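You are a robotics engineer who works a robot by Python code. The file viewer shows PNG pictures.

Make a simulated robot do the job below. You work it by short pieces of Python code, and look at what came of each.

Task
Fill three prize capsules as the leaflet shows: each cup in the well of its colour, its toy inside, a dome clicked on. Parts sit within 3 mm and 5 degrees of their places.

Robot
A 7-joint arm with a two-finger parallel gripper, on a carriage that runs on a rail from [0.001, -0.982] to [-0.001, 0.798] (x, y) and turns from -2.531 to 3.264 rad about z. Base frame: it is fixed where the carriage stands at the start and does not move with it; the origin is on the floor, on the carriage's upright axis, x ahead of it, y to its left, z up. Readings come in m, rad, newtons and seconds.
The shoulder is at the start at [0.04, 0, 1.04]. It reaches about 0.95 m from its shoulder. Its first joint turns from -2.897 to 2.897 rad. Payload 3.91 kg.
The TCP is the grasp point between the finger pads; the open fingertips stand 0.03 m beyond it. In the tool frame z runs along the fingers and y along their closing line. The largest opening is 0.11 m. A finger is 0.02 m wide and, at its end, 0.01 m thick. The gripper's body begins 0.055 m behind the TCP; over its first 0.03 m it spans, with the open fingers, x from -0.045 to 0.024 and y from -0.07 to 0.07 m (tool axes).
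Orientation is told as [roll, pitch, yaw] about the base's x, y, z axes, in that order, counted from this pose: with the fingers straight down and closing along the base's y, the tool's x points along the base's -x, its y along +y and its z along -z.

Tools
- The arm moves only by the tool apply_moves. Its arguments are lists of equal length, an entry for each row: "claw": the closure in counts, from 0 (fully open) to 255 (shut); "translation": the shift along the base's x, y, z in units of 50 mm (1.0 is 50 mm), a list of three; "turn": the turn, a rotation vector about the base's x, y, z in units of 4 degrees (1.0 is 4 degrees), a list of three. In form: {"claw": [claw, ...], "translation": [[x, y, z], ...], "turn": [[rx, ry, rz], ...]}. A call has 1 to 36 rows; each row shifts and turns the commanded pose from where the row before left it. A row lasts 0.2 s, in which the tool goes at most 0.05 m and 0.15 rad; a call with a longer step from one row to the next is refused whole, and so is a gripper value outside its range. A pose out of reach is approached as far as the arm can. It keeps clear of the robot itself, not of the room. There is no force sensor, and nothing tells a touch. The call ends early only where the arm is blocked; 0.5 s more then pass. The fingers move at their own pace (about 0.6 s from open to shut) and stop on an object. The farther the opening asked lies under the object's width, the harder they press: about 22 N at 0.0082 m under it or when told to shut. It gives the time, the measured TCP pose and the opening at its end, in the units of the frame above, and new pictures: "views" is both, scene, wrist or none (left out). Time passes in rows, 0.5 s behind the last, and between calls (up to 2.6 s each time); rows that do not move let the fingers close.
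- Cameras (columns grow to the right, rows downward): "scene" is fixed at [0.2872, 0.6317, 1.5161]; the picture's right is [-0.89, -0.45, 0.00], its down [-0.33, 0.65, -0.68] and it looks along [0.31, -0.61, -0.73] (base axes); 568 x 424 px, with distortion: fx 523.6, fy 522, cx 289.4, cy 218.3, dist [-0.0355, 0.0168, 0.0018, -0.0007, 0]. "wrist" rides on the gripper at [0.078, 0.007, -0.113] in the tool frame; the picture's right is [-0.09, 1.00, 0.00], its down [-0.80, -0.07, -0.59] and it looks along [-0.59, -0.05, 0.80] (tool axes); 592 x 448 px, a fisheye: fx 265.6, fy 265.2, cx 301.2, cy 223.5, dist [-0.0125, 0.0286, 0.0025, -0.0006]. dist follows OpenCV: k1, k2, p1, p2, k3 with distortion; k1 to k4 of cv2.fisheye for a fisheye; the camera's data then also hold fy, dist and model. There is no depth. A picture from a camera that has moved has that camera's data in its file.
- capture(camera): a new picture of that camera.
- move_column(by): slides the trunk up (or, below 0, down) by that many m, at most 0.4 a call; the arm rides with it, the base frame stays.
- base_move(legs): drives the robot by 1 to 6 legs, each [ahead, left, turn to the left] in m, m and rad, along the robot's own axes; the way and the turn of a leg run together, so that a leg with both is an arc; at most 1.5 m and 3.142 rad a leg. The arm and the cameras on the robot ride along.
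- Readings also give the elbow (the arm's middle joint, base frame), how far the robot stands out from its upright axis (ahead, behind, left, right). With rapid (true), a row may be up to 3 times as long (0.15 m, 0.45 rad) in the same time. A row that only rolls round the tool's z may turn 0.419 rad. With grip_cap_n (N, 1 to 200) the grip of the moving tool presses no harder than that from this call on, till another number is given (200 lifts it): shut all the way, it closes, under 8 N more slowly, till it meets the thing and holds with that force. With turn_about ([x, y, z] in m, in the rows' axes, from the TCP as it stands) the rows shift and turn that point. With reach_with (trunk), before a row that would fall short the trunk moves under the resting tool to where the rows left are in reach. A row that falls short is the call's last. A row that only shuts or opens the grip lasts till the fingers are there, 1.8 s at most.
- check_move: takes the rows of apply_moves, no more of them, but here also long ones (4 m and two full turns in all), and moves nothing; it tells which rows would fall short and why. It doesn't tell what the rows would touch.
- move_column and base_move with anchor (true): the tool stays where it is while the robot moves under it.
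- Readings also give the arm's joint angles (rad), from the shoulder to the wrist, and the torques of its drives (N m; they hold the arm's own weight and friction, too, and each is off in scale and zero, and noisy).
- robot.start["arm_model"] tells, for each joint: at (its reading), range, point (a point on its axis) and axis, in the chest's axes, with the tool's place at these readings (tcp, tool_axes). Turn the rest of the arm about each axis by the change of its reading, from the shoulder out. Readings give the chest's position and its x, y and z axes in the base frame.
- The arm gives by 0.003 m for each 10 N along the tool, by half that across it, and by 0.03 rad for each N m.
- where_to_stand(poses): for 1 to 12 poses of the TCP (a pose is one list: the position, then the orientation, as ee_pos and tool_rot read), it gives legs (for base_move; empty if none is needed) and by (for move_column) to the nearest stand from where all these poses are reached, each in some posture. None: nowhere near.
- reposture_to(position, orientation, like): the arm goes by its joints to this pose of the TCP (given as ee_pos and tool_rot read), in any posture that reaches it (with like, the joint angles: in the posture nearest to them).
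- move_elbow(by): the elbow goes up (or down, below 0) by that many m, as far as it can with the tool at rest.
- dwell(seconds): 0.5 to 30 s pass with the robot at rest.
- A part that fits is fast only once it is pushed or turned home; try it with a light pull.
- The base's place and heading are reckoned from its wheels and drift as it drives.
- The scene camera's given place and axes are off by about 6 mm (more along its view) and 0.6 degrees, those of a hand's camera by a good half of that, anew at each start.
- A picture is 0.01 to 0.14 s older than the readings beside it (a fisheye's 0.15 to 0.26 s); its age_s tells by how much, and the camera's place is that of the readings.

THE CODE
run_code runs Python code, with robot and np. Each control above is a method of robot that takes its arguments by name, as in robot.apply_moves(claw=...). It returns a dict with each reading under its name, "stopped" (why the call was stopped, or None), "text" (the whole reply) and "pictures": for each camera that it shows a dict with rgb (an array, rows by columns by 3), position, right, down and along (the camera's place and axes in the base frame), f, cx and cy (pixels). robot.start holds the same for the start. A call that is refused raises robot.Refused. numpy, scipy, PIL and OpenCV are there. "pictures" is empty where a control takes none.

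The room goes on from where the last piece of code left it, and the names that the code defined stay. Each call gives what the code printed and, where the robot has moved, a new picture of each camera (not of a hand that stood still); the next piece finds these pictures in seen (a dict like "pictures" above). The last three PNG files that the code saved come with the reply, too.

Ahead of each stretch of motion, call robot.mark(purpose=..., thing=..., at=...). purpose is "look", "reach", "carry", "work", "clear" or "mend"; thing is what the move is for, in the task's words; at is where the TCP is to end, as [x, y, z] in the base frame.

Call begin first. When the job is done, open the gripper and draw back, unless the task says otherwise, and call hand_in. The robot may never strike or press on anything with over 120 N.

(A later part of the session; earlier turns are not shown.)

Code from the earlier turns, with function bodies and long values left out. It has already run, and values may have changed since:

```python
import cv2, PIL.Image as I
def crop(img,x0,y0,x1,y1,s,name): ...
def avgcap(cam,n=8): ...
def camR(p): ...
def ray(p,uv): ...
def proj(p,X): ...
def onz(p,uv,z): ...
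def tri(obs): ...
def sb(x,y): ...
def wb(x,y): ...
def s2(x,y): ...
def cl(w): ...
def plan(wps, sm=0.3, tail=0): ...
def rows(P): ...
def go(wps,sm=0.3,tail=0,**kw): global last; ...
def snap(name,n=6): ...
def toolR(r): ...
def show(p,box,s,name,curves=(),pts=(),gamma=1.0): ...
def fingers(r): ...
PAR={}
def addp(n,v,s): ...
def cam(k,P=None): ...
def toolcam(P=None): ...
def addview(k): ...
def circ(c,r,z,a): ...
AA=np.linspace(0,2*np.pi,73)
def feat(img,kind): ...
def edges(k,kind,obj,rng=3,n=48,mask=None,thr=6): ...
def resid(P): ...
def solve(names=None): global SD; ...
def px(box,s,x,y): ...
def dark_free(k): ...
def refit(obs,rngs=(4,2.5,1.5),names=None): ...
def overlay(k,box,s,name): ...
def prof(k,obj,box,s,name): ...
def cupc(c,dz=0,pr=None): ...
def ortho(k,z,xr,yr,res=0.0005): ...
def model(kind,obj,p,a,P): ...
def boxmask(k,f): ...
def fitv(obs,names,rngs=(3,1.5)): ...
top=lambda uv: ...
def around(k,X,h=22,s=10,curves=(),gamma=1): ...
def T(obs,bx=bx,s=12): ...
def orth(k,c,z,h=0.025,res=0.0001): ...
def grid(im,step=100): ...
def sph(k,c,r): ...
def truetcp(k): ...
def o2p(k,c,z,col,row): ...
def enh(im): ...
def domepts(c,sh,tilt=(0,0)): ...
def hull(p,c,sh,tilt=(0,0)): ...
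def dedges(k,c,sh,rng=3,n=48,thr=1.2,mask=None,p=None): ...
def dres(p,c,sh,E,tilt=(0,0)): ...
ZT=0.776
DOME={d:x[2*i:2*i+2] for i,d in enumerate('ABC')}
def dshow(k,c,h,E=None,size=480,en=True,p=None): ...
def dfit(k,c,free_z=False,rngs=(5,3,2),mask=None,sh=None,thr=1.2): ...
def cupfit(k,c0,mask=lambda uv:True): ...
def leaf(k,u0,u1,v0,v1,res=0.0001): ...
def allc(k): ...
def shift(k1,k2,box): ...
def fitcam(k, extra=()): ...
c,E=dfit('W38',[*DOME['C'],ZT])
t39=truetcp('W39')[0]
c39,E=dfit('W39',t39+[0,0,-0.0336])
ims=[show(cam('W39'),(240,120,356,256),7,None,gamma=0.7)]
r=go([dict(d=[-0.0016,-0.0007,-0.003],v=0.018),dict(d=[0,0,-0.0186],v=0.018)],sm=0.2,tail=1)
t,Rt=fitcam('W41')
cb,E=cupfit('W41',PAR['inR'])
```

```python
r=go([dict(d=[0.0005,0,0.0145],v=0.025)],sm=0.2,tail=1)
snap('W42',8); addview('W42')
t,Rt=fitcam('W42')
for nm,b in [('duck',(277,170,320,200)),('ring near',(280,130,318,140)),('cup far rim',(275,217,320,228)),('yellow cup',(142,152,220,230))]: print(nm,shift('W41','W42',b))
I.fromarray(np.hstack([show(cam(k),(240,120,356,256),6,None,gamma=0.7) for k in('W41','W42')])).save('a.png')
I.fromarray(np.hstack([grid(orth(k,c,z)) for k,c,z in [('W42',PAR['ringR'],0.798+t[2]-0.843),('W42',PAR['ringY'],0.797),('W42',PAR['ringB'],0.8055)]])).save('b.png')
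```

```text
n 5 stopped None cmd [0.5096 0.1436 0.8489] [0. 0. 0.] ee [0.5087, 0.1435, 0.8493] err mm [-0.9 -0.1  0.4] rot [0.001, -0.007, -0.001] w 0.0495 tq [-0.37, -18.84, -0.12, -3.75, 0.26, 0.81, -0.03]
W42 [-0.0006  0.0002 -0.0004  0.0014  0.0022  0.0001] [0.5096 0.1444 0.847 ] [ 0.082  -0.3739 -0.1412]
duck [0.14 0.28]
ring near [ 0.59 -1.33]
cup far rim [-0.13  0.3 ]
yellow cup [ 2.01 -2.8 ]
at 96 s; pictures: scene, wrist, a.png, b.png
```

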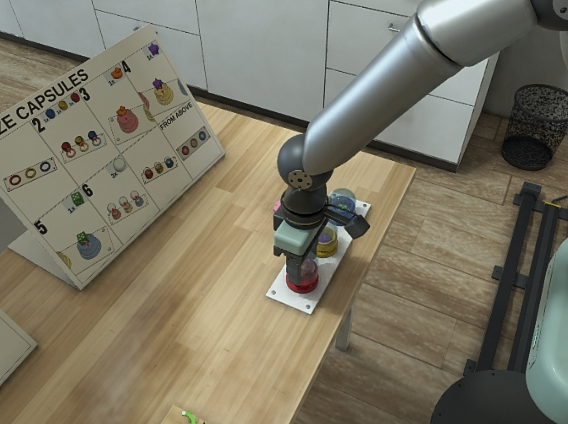

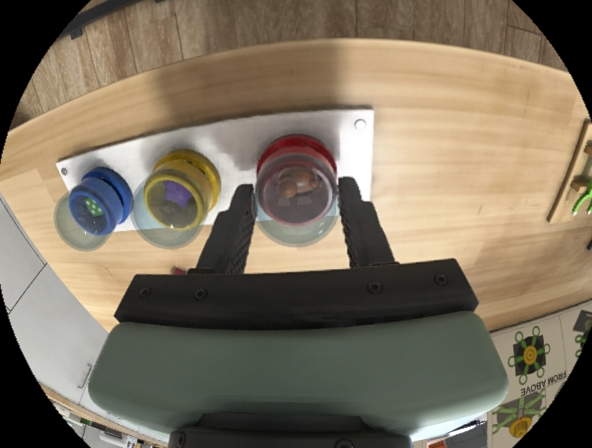

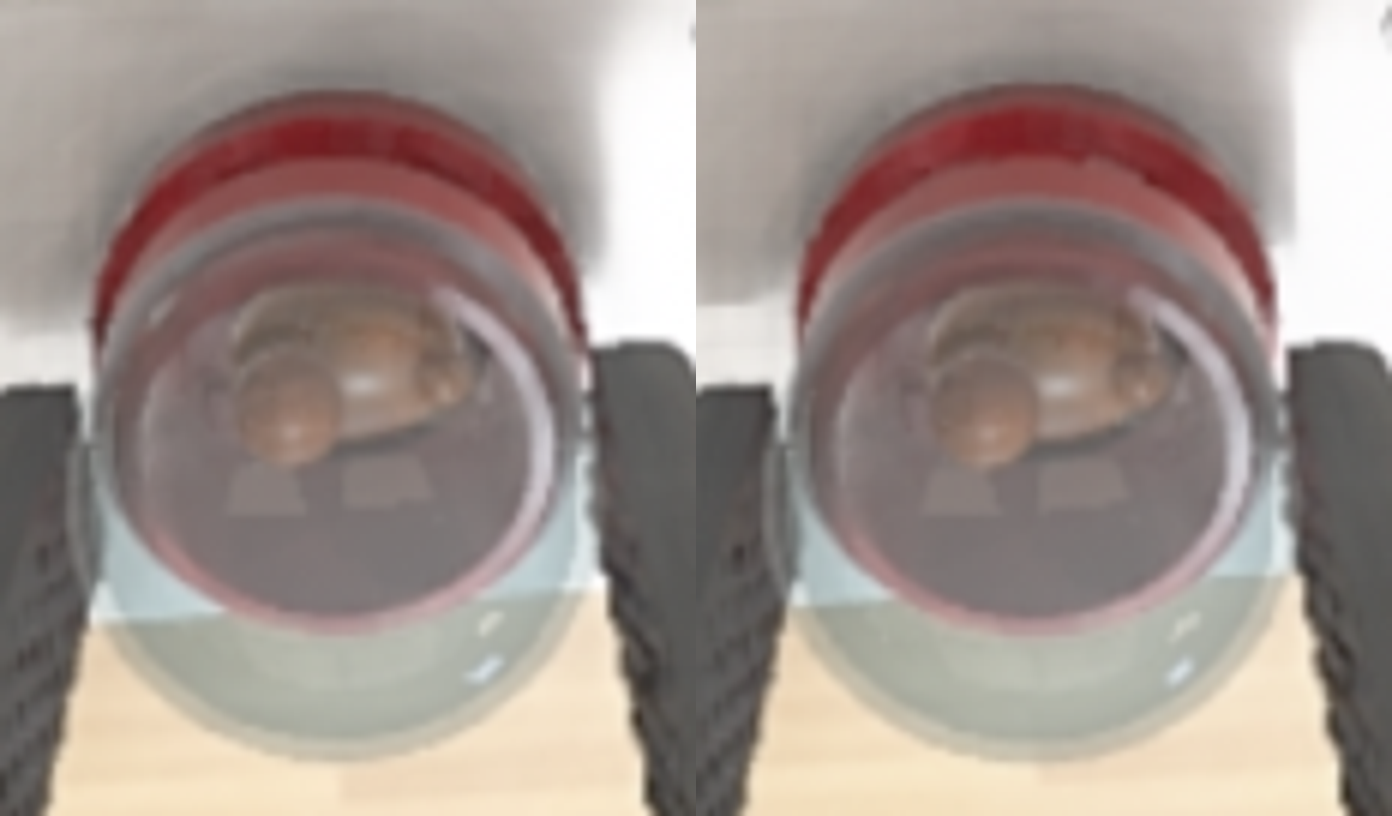

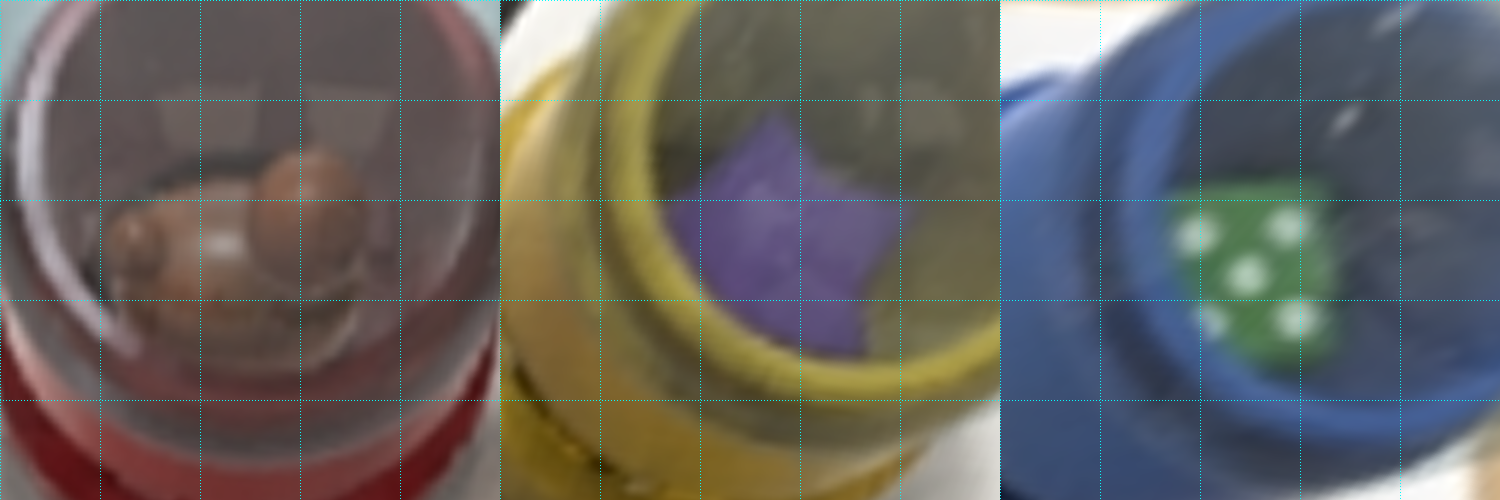

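```python
r=go([dict(d=[0.0012,0,0],t=0.2)],sm=0.1,tail=1)
snap('W43',8); addview('W43')
t,Rt=fitcam('W43')
for nm,b in [('duck',(277,170,320,200)),('ring near',(280,130,318,140)),('cup far rim',(275,217,320,228)),('yellow cup',(142,152,220,230))]: print(nm,shift('W41','W43',b))
def pips(k,z=0.8055):
    im=orth(k,PAR['ringB'],z).astype(float); g=cv2.GaussianBlur(im[...,0]+im[...,2],(0,0),6)
    gr=cv2.dilate(((im[...,1]-np.maximum(im[...,0],im[...,2]))>12).astype(np.uint8),np.ones((31,31)))
    c=np.array([252.,272.]); out=[]
    for dx,dy in [(0,0),(-49,-42),(42,-49),(49,42),(-42,49)]:
        q=c+[dx,dy]
        for _ in range(6):
            yy,xx=np.mgrid[:500,:500]; m=np.hypot(xx-q[0],yy-q[1])<26; w=np.clip(g-(g[m].min()+g[m].max())/2,0,None)*m; q=np.array([(w*xx).sum(),(w*yy).sum()])/w.sum()
        out.append(q)
        if dx==0: c=q
    P=np.array(out[1:])-np.mean(out[1:],0); a=np.degrees(np.arctan2(-P[:,1],P[:,0]))
    return np.round(np.mean((a%90)-45),1), np.round((250-np.array(out[0])[::-1])/10,1)
for k in ['W23','W27','W28','W31','W32','W34','W35','W36','W37']: print(k,pips(k))
for nm,b in [('blue far rim',(275,216,320,228)),('blue right rim',(322,182,334,206)),('blue left rim',(258,182,270,206)),('ring',(280,130,318,140)),('tray edge',(250,218,262,227))]: print(nm,shift('W27','W28',b))
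```

```text
n 3 stopped None cmd [0.5108 0.1436 0.8489] [0. 0. 0.] ee [0.512, 0.1452, 0.8485] err mm [ 1.2  1.6 -0.4] rot [0.001, 0.0, -0.002] w 0.0495 tq [0.01, -18.4, -0.9, -5.02, 0.01, 0.04, 0.04]
W43 [-0.0013 -0.0004 -0.0001 -0.0013  0.0038 -0.001 ] [0.5103 0.1441 0.8467] [ 0.0701  0.1563 -0.1201]
duck [0.21 0.35]
ring near [ 1.22 -1.41]
cup far rim [-0.09  0.38]
yellow cup [ 2.28 -3.18]
W23 (np.float64(5.2), array([-0.3, -0.7]))
W27 (np.float64(4.9), array([-2.5, -0.3]))
W28 (np.float64(5.1), array([-1.7, -1.2]))
W31 (np.float64(5.2), array([-2.1,  0.8]))
W32 (np.float64(5.1), array([-2.2,  0.3]))
W34 (np.float64(4.7), array([-2.4,  0.1]))
W35 (np.float64(5.2), array([-2.6, -0.2]))
W36 (np.float64(5.1), array([-2.2, -0.9]))
W37 (np.float64(5.1), array([-1.8, -0.7]))
blue far rim [-0.14 -0.01]
blue right rim [-0.02 -0.11]
blue left rim [-0.02  0.06]
ring [ 0.3  -0.14]
tray edge [ 0.02 -0.29]
at 97 s; pictures: scene, wrist
```

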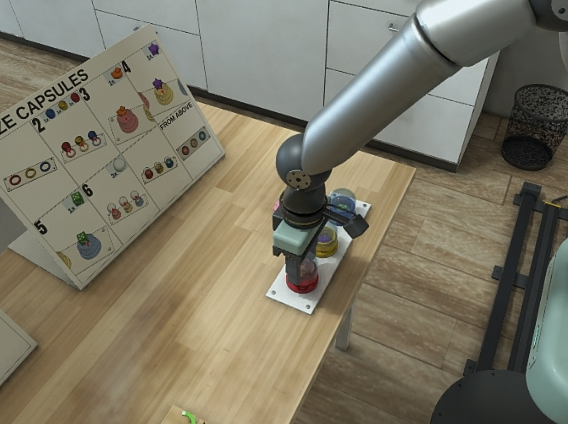

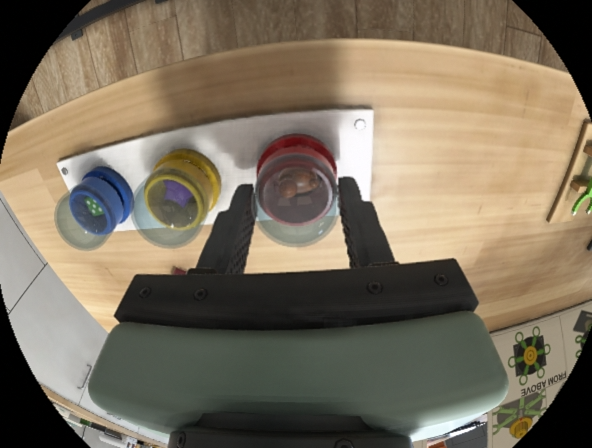

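```python
for k in ['W32','W34','W36','W37']: print(k,cupfit(k,PAR['inB'])[0])
r=go([dict(d=[0,0,-0.0067],v=0.02)],sm=0.15)
robot.mark(purpose='clear',thing='dome',at=[0.5108,0.1436,0.8435])
go([dict(d=[0,0,0.001],w=0.066,t=0.3)],sm=0.1)
robot.mark(purpose='mend',thing='blue capsule',at=[0.5105,-0.0265,0.8435])
go([dict(p=[0.5108,0.1436,0.894],v=0.13),dict(p=[0.5105,-0.0265,0.894],w=0.069,v=0.18),dict(p=[0.5105,-0.0265,0.868],v=0.08)],tail=1)
snap('W44',8); addview('W44')
t,Rt=fitcam('W44')
cb,E=cupfit('W44',PAR['inB']); print('cup',cb,t-cb)
show(cam('W44'),(200,90,560,250),4,'a.png',[circ(cb,0.0193,cb[2],AA)],E[:,1:3],gamma=0.8);
```

```text
W32 [ 0.5098 -0.0264  0.8156]
W34 [ 0.5097 -0.0266  0.8156]
W36 [ 0.5099 -0.0276  0.8156]
W37 [ 0.5106 -0.0276  0.8156]
n 3 stopped None cmd [0.5108 0.1436 0.8422] [0. 0. 0.] ee [0.5104, 0.1449, 0.8437] err mm [-0.4  1.3  1.5] rot [0.001, -0.001, -0.002] w 0.0495 tq [-0.3, -17.67, -0.68, -4.93, 0.07, 0.07, -0.08]
n 2 stopped None cmd [0.5108 0.1436 0.8432] [0. 0. 0.] ee [0.5104, 0.1449, 0.8435] err mm [-0.4  1.3  0.3] rot [0.001, 0.0, -0.002] w 0.0659 tq [-0.22, -19.05, -0.52, -4.98, 0.05, 0.0, -0.01]
n 11 stopped None cmd [ 0.5105 -0.0265  0.868 ] [0. 0. 0.] ee [0.5105, -0.0258, 0.8677] err mm [ 0.   0.7 -0.3] rot [0.0, -0.005, -0.001] w 0.069 tq [0.27, -17.04, -0.76, -4.93, 0.06, -0.09, 0.03]
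W44 [-0.0009 -0.0006 -0.0006 -0.0025  0.0033 -0.0003] [ 0.5102 -0.0255  0.8667] [-0.1328 -0.1686  0.0304]
cup [ 0.5094 -0.026   0.8156] [0.0008 0.0005 0.0511]
at 101 s; pictures: scene, wrist, a.png
```

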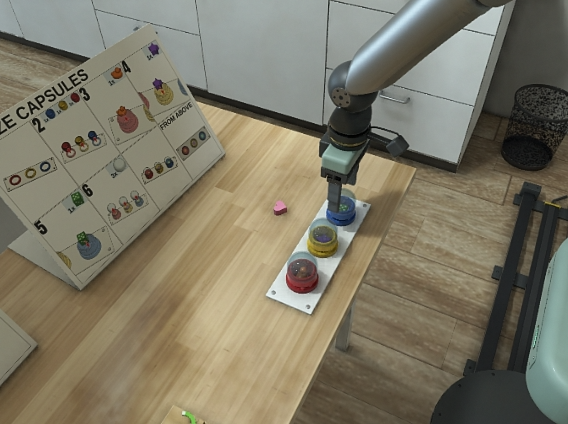

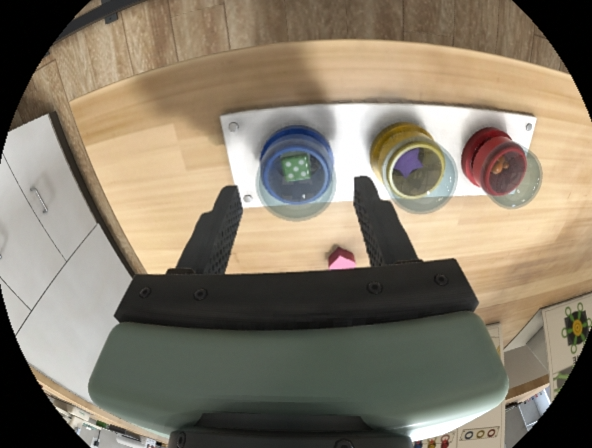

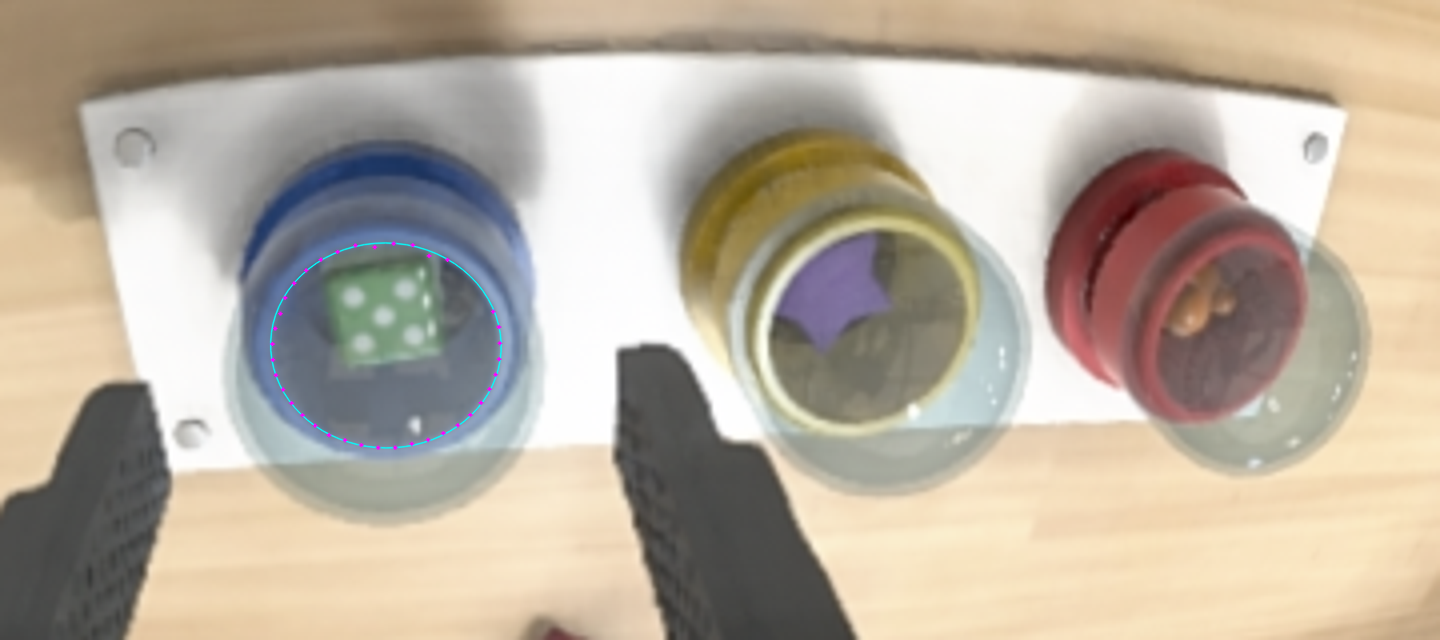

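```python
r=go([dict(p=[0.5100,-0.0269,0.8442],v=0.06,w=0.063),dict(t=0.15),dict(w=0.040,t=0.45)],sm=0.2,tail=1)
if 0.046<r['gripper_width']<0.053:
    robot.mark(purpose='work',thing='dome',at=[0.510,-0.0269,0.843])
    r=go([dict(d=[0,0,-0.0094],v=0.02)],sm=0.2)
    snap('W45',6); addview('W45')
    r=go([dict(d=[0,0,0.0115],v=0.028),dict(d=[0.0007,0,0.0032],yaw=-5.1,t=0.35)],sm=0.15,tail=1)
    snap('W46',8); addview('W46')
    t0,_=fitcam('W45'); t,Rt=fitcam('W46')
    for nm,b in [('die',(282,172,310,198)),('ring near',(280,130,318,140)),('cup far rim',(275,216,320,228))]: print(nm,shift('W45','W46',b))
    print(pips('W46',0.8055+t[2]-t0[2]), cupfit('W46',[0.5105,-0.027,0.8156+t[2]-t0[2]])[0])
    I.fromarray(np.hstack([show(cam(k),(240,120,356,256),6,None,gamma=0.7) for k in('W45','W46')])).save('a.png')
```

```text
n 7 stopped None cmd [ 0.51   -0.0269  0.8442] [0. 0. 0.] ee [0.5108, -0.0273, 0.844] err mm [ 0.8 -0.4 -0.2] rot [0.0, -0.005, 0.001] w 0.0481 tq [0.01, -18.15, -0.78, -4.61, 0.02, 0.05, -0.03]
n 4 stopped None cmd [ 0.51   -0.0269  0.8348] [0. 0. 0.] ee [0.5109, -0.0273, 0.8439] err mm [ 0.9 -0.4  9.1] rot [0.0, -0.007, 0.002] w 0.0482 tq [-0.07, -7.68, -0.9, -1.42, 0.07, -0.83, 0.0]
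n 6 stopped None cmd [ 0.5107 -0.0269  0.8495] [ 0.   0.  -5.1] ee [0.5117, -0.027, 0.8497] err mm [ 1.  -0.1  0.2] rot [-0.001, -0.001, -0.089] w 0.0481 tq [-0.15, -18.34, -1.18, -4.96, -0.03, -0.02, -0.01]
W45 [-0.0005 -0.0003 -0.0003 -0.0012  0.0017 -0.0008] [ 0.5094 -0.0267  0.8428] [-0.0849 -0.2877  0.06  ]
W46 [-0.001   0.0001  0.0001  0.0007  0.0026  0.0001] [ 0.5103 -0.0271  0.8475] [-0.0724  0.0851 -5.1731]
die [-0.01 -0.04]
ring near [ 0.29 -3.12]
cup far rim [-0.2   0.11]
(np.float64(-0.1), array([-2.2, -1. ])) [ 0.5105 -0.027   0.8203]
at 106 s; pictures: scene, wrist, a.png
```

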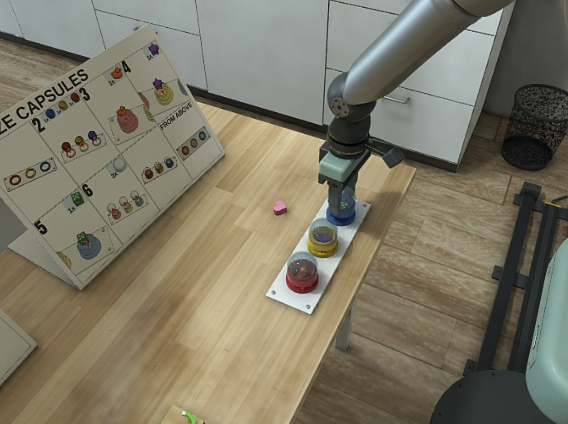

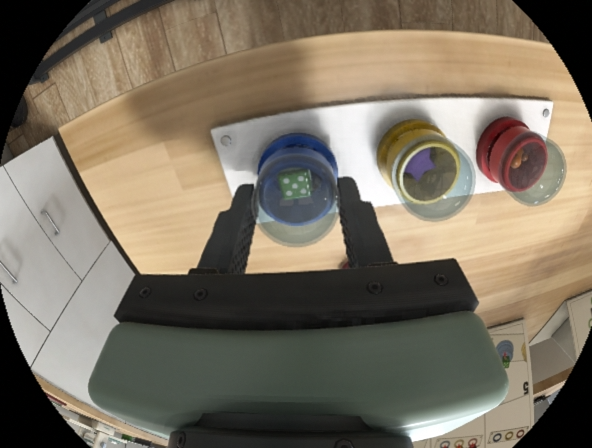

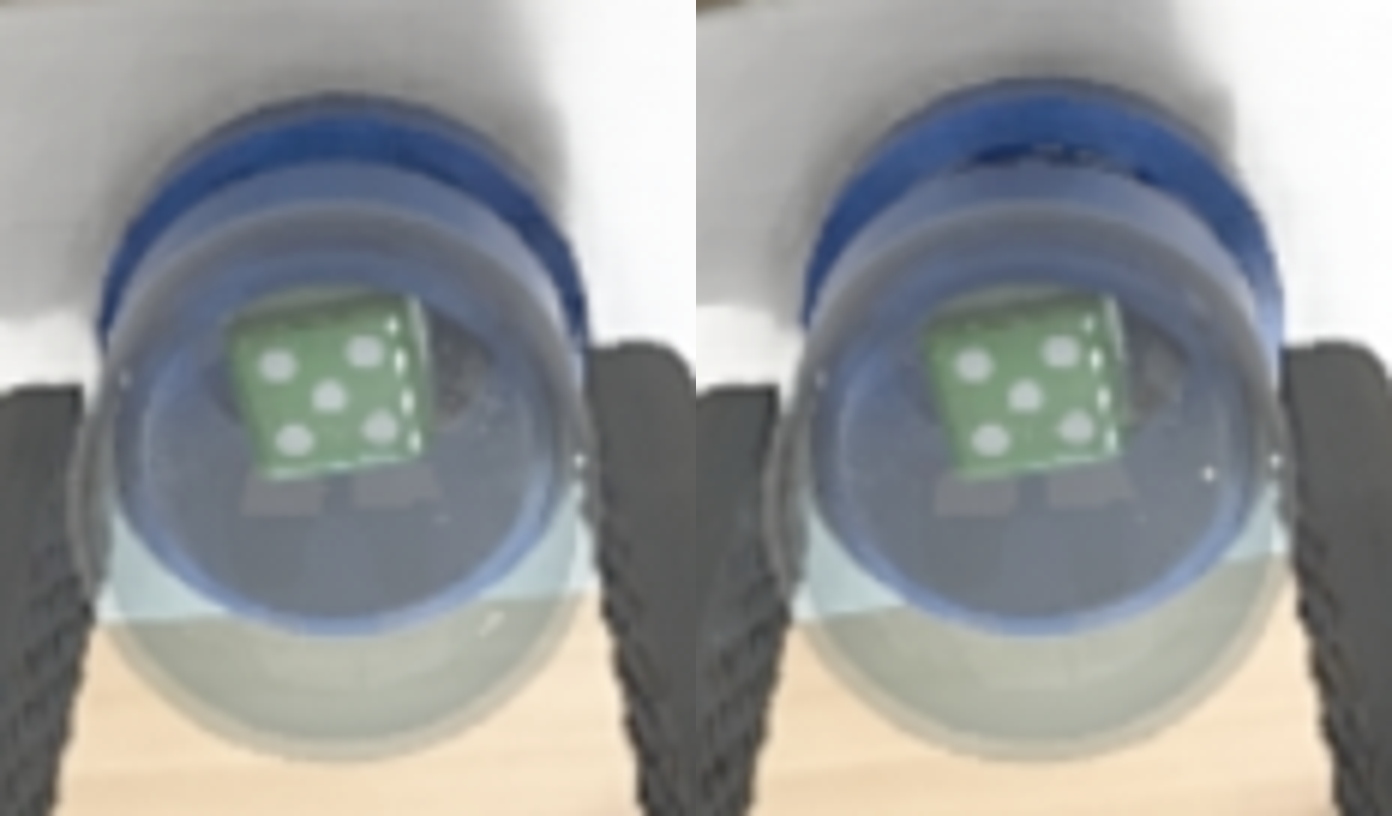

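```python
r=go([dict(d=[0,0.0003,-0.0068],v=0.02)],sm=0.15)
robot.mark(purpose='clear',thing='prize capsules',at=[0.53,-0.045,0.97])
go([dict(d=[0,0,0.001],w=0.066,t=0.3),dict(t=0.3),dict(d=[0,0,0.05],v=0.12),dict(p=[0.53,-0.045,0.97],w=0.11,v=0.18)],sm=0.2,tail=2)
snap('W47',10); addview('W47')
t,Rt=fitcam('W47')
for n,rn in [('inR','ringR'),('inY','ringY'),('inB','ringB')]:
    a=cupfit('W47',PAR[n])[0]; b=cupfit('SW47',PAR[n])[0]
    print(n,'cup-ring mm wrist',np.round((a[:2]-PAR[rn])*1000,1),'scene',np.round((b[:2]-PAR[rn])*1000,1))
def caps(k):
    return [c for rn in('ringR','ringY','ringB') for c in (circ(PAR[rn],0.0193,0.8156,AA),)]
ims=[]
for k,h in [('W47',34),('SW47',26)]:
    ims.append(np.hstack([dshow(k,[*PAR[rn],0.8097],h,None,480,en=False) for rn in('ringR','ringY','ringB')]))
I.fromarray(np.vstack(ims)).save('a.png')
show(cam('SW47'),(255,170,385,320),7,'b.png')
show(cam('W47'),(230,70,520,200),5,'c.png')
print('heart',shift('S0','SW47',(270,198,290,218)),'leaflet',shift('S0','SW47',(60,130,110,170)))
```

```text
n 3 stopped None cmd [ 0.5107 -0.0266  0.8427] [ 0.   0.  -5.1] ee [0.5114, -0.0272, 0.8436] err mm [ 0.7 -0.6  0.9] rot [-0.001, -0.001, -0.089] w 0.0481 tq [0.63, -17.63, -0.56, -4.46, 0.08, -0.14, -0.11]
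n 11 stopped None cmd [ 0.53  -0.045  0.97 ] [ 0.   0.  -5.1] ee [0.5296, -0.0445, 0.971] err mm [-0.4  0.5  1. ] rot [0.001, 0.001, -0.087] w 0.1097 tq [-0.36, -16.99, -0.85, -6.06, 0.05, -0.06, 0.03]
W47 [-0.0003  0.0001 -0.      0.0006  0.0013 -0.    ] [ 0.5296 -0.0452  0.9695] [ 0.1239  0.1197 -4.9825]
inR cup-ring mm wrist [0.3 0.9] scene [1.4 0.4]
inY cup-ring mm wrist [-0.6  0.2] scene [0.2 1.1]
inB cup-ring mm wrist [-1.  -0.5] scene [ 1.  -0.5]
Traceback (most recent call last):
  File "code60", line 15, in <module>
    I.fromarray(np.vstack(ims)).save('a.png')
                ~~~~~~~~~^^^^^
ValueError: all the input array dimensions except for the concatenation axis must match exactly, but along dimension 1, the array at index 0 has size 1440 and the array at index 1 has size 1437
at 109 s; pictures: scene, wrist
```

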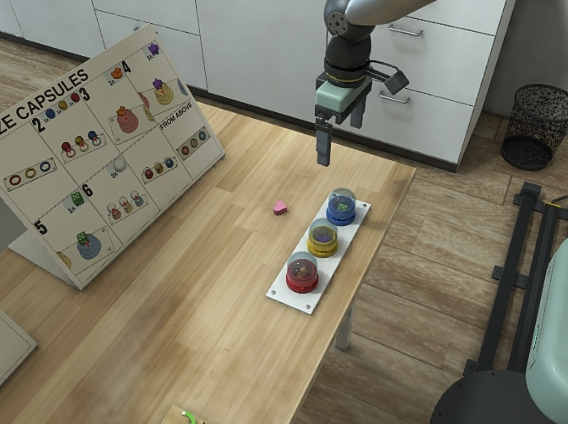

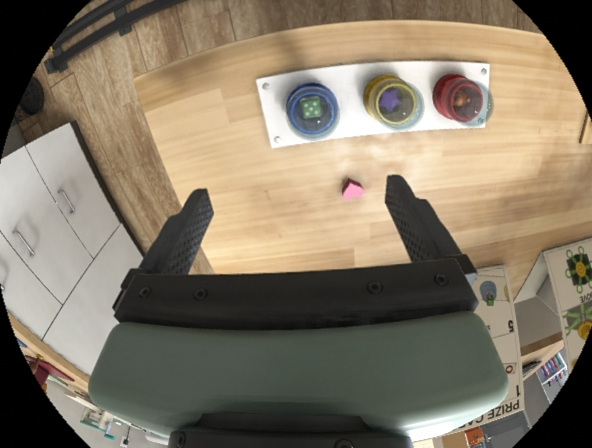

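```python
ims=[np.hstack([dshow(k,[*PAR[rn],0.8097],h,None,480,en=False) for rn in('ringR','ringY','ringB')]) for k,h in [('W47',40),('SW47',24)]]
I.fromarray(np.vstack(ims)).save('a.png')
show(cam('SW47'),(255,170,385,320),7,'b.png')
print('heart',shift('S0','SW47',(270,198,290,218)),'leaflet',shift('S0','SW47',(60,130,110,170)))
```

```text
heart [0.01 0.03] leaflet [ 0. -0.]
at 109 s; pictures: a.png, b.png
```

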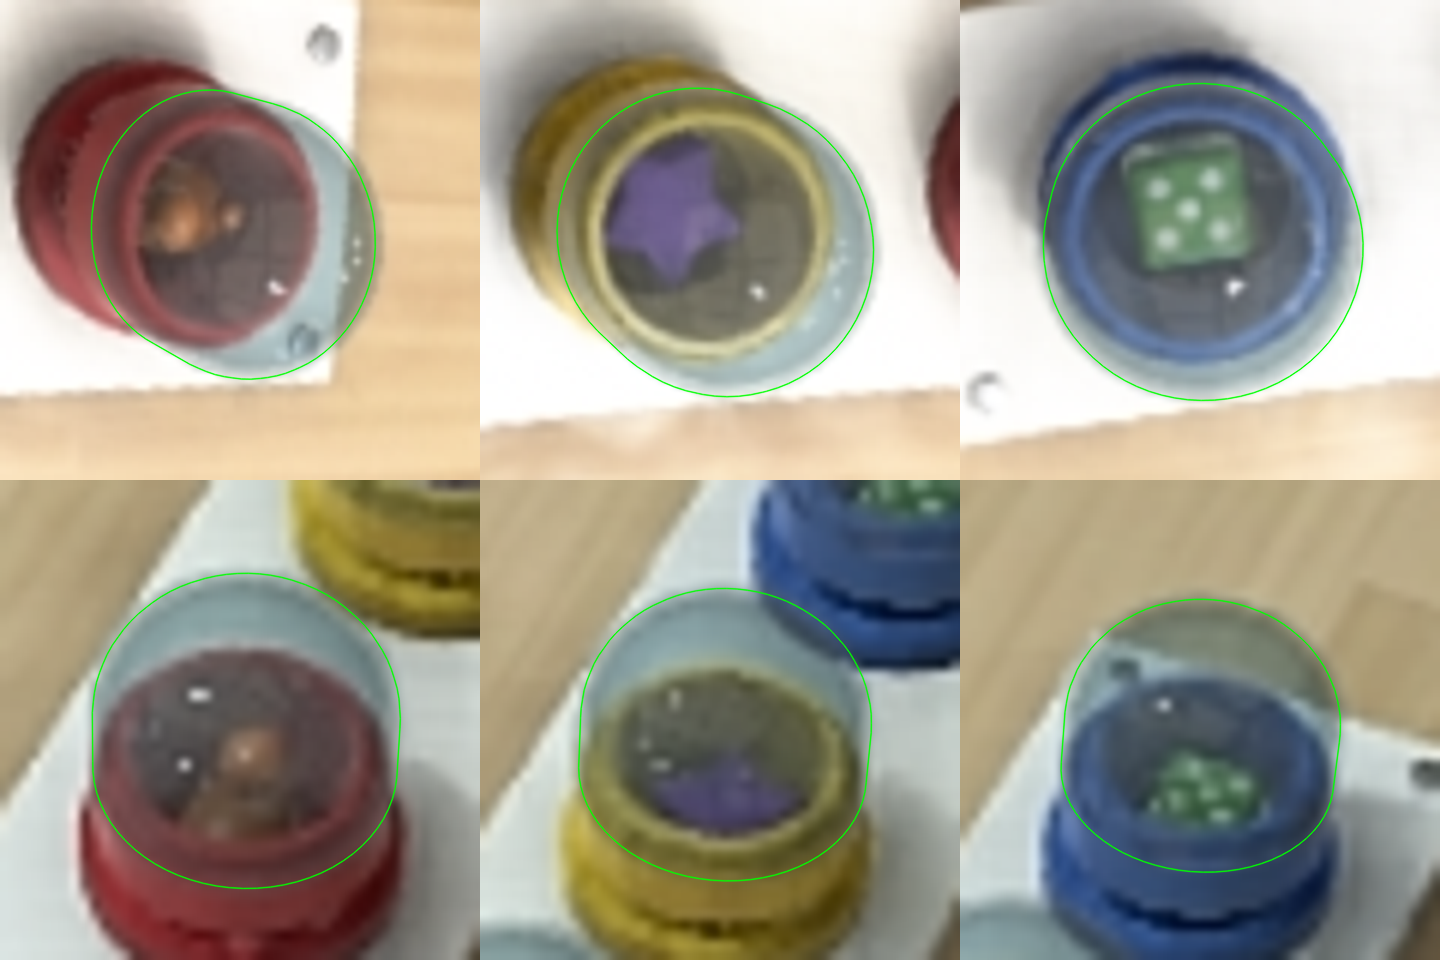

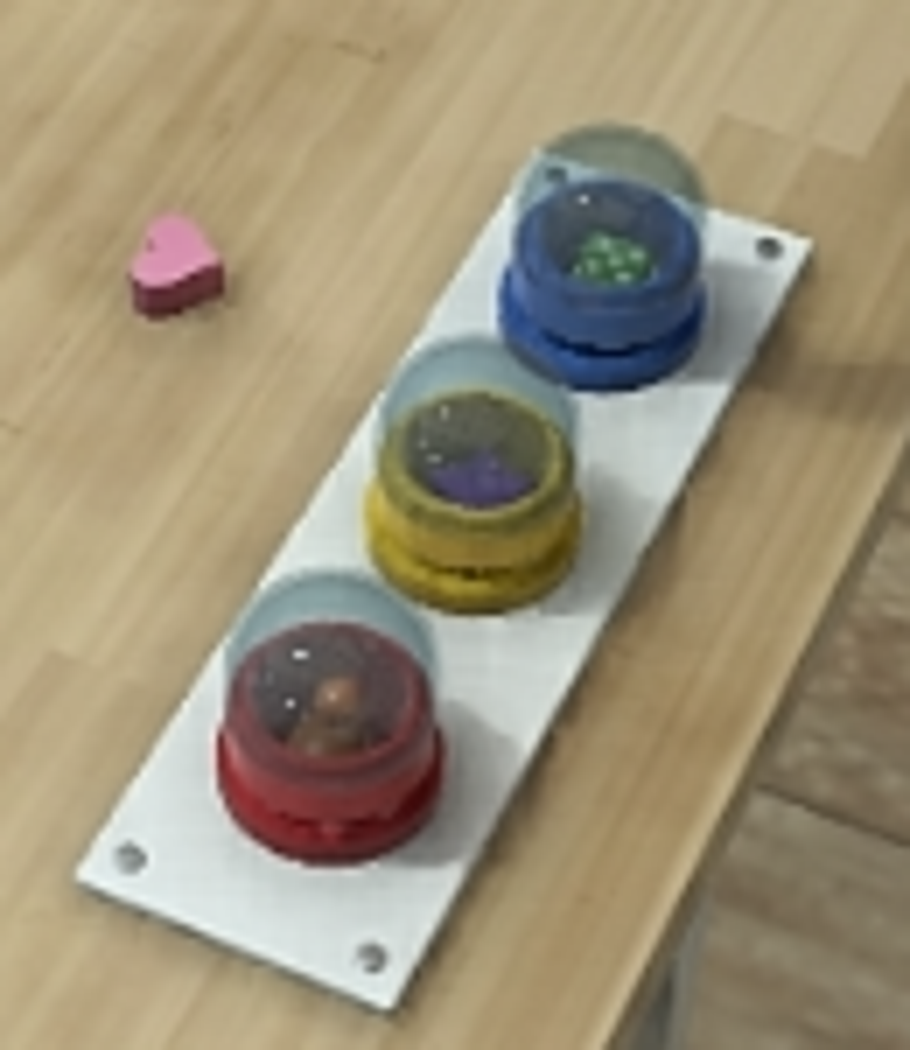

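Request:
hand_in()

```text
Handed in.
```

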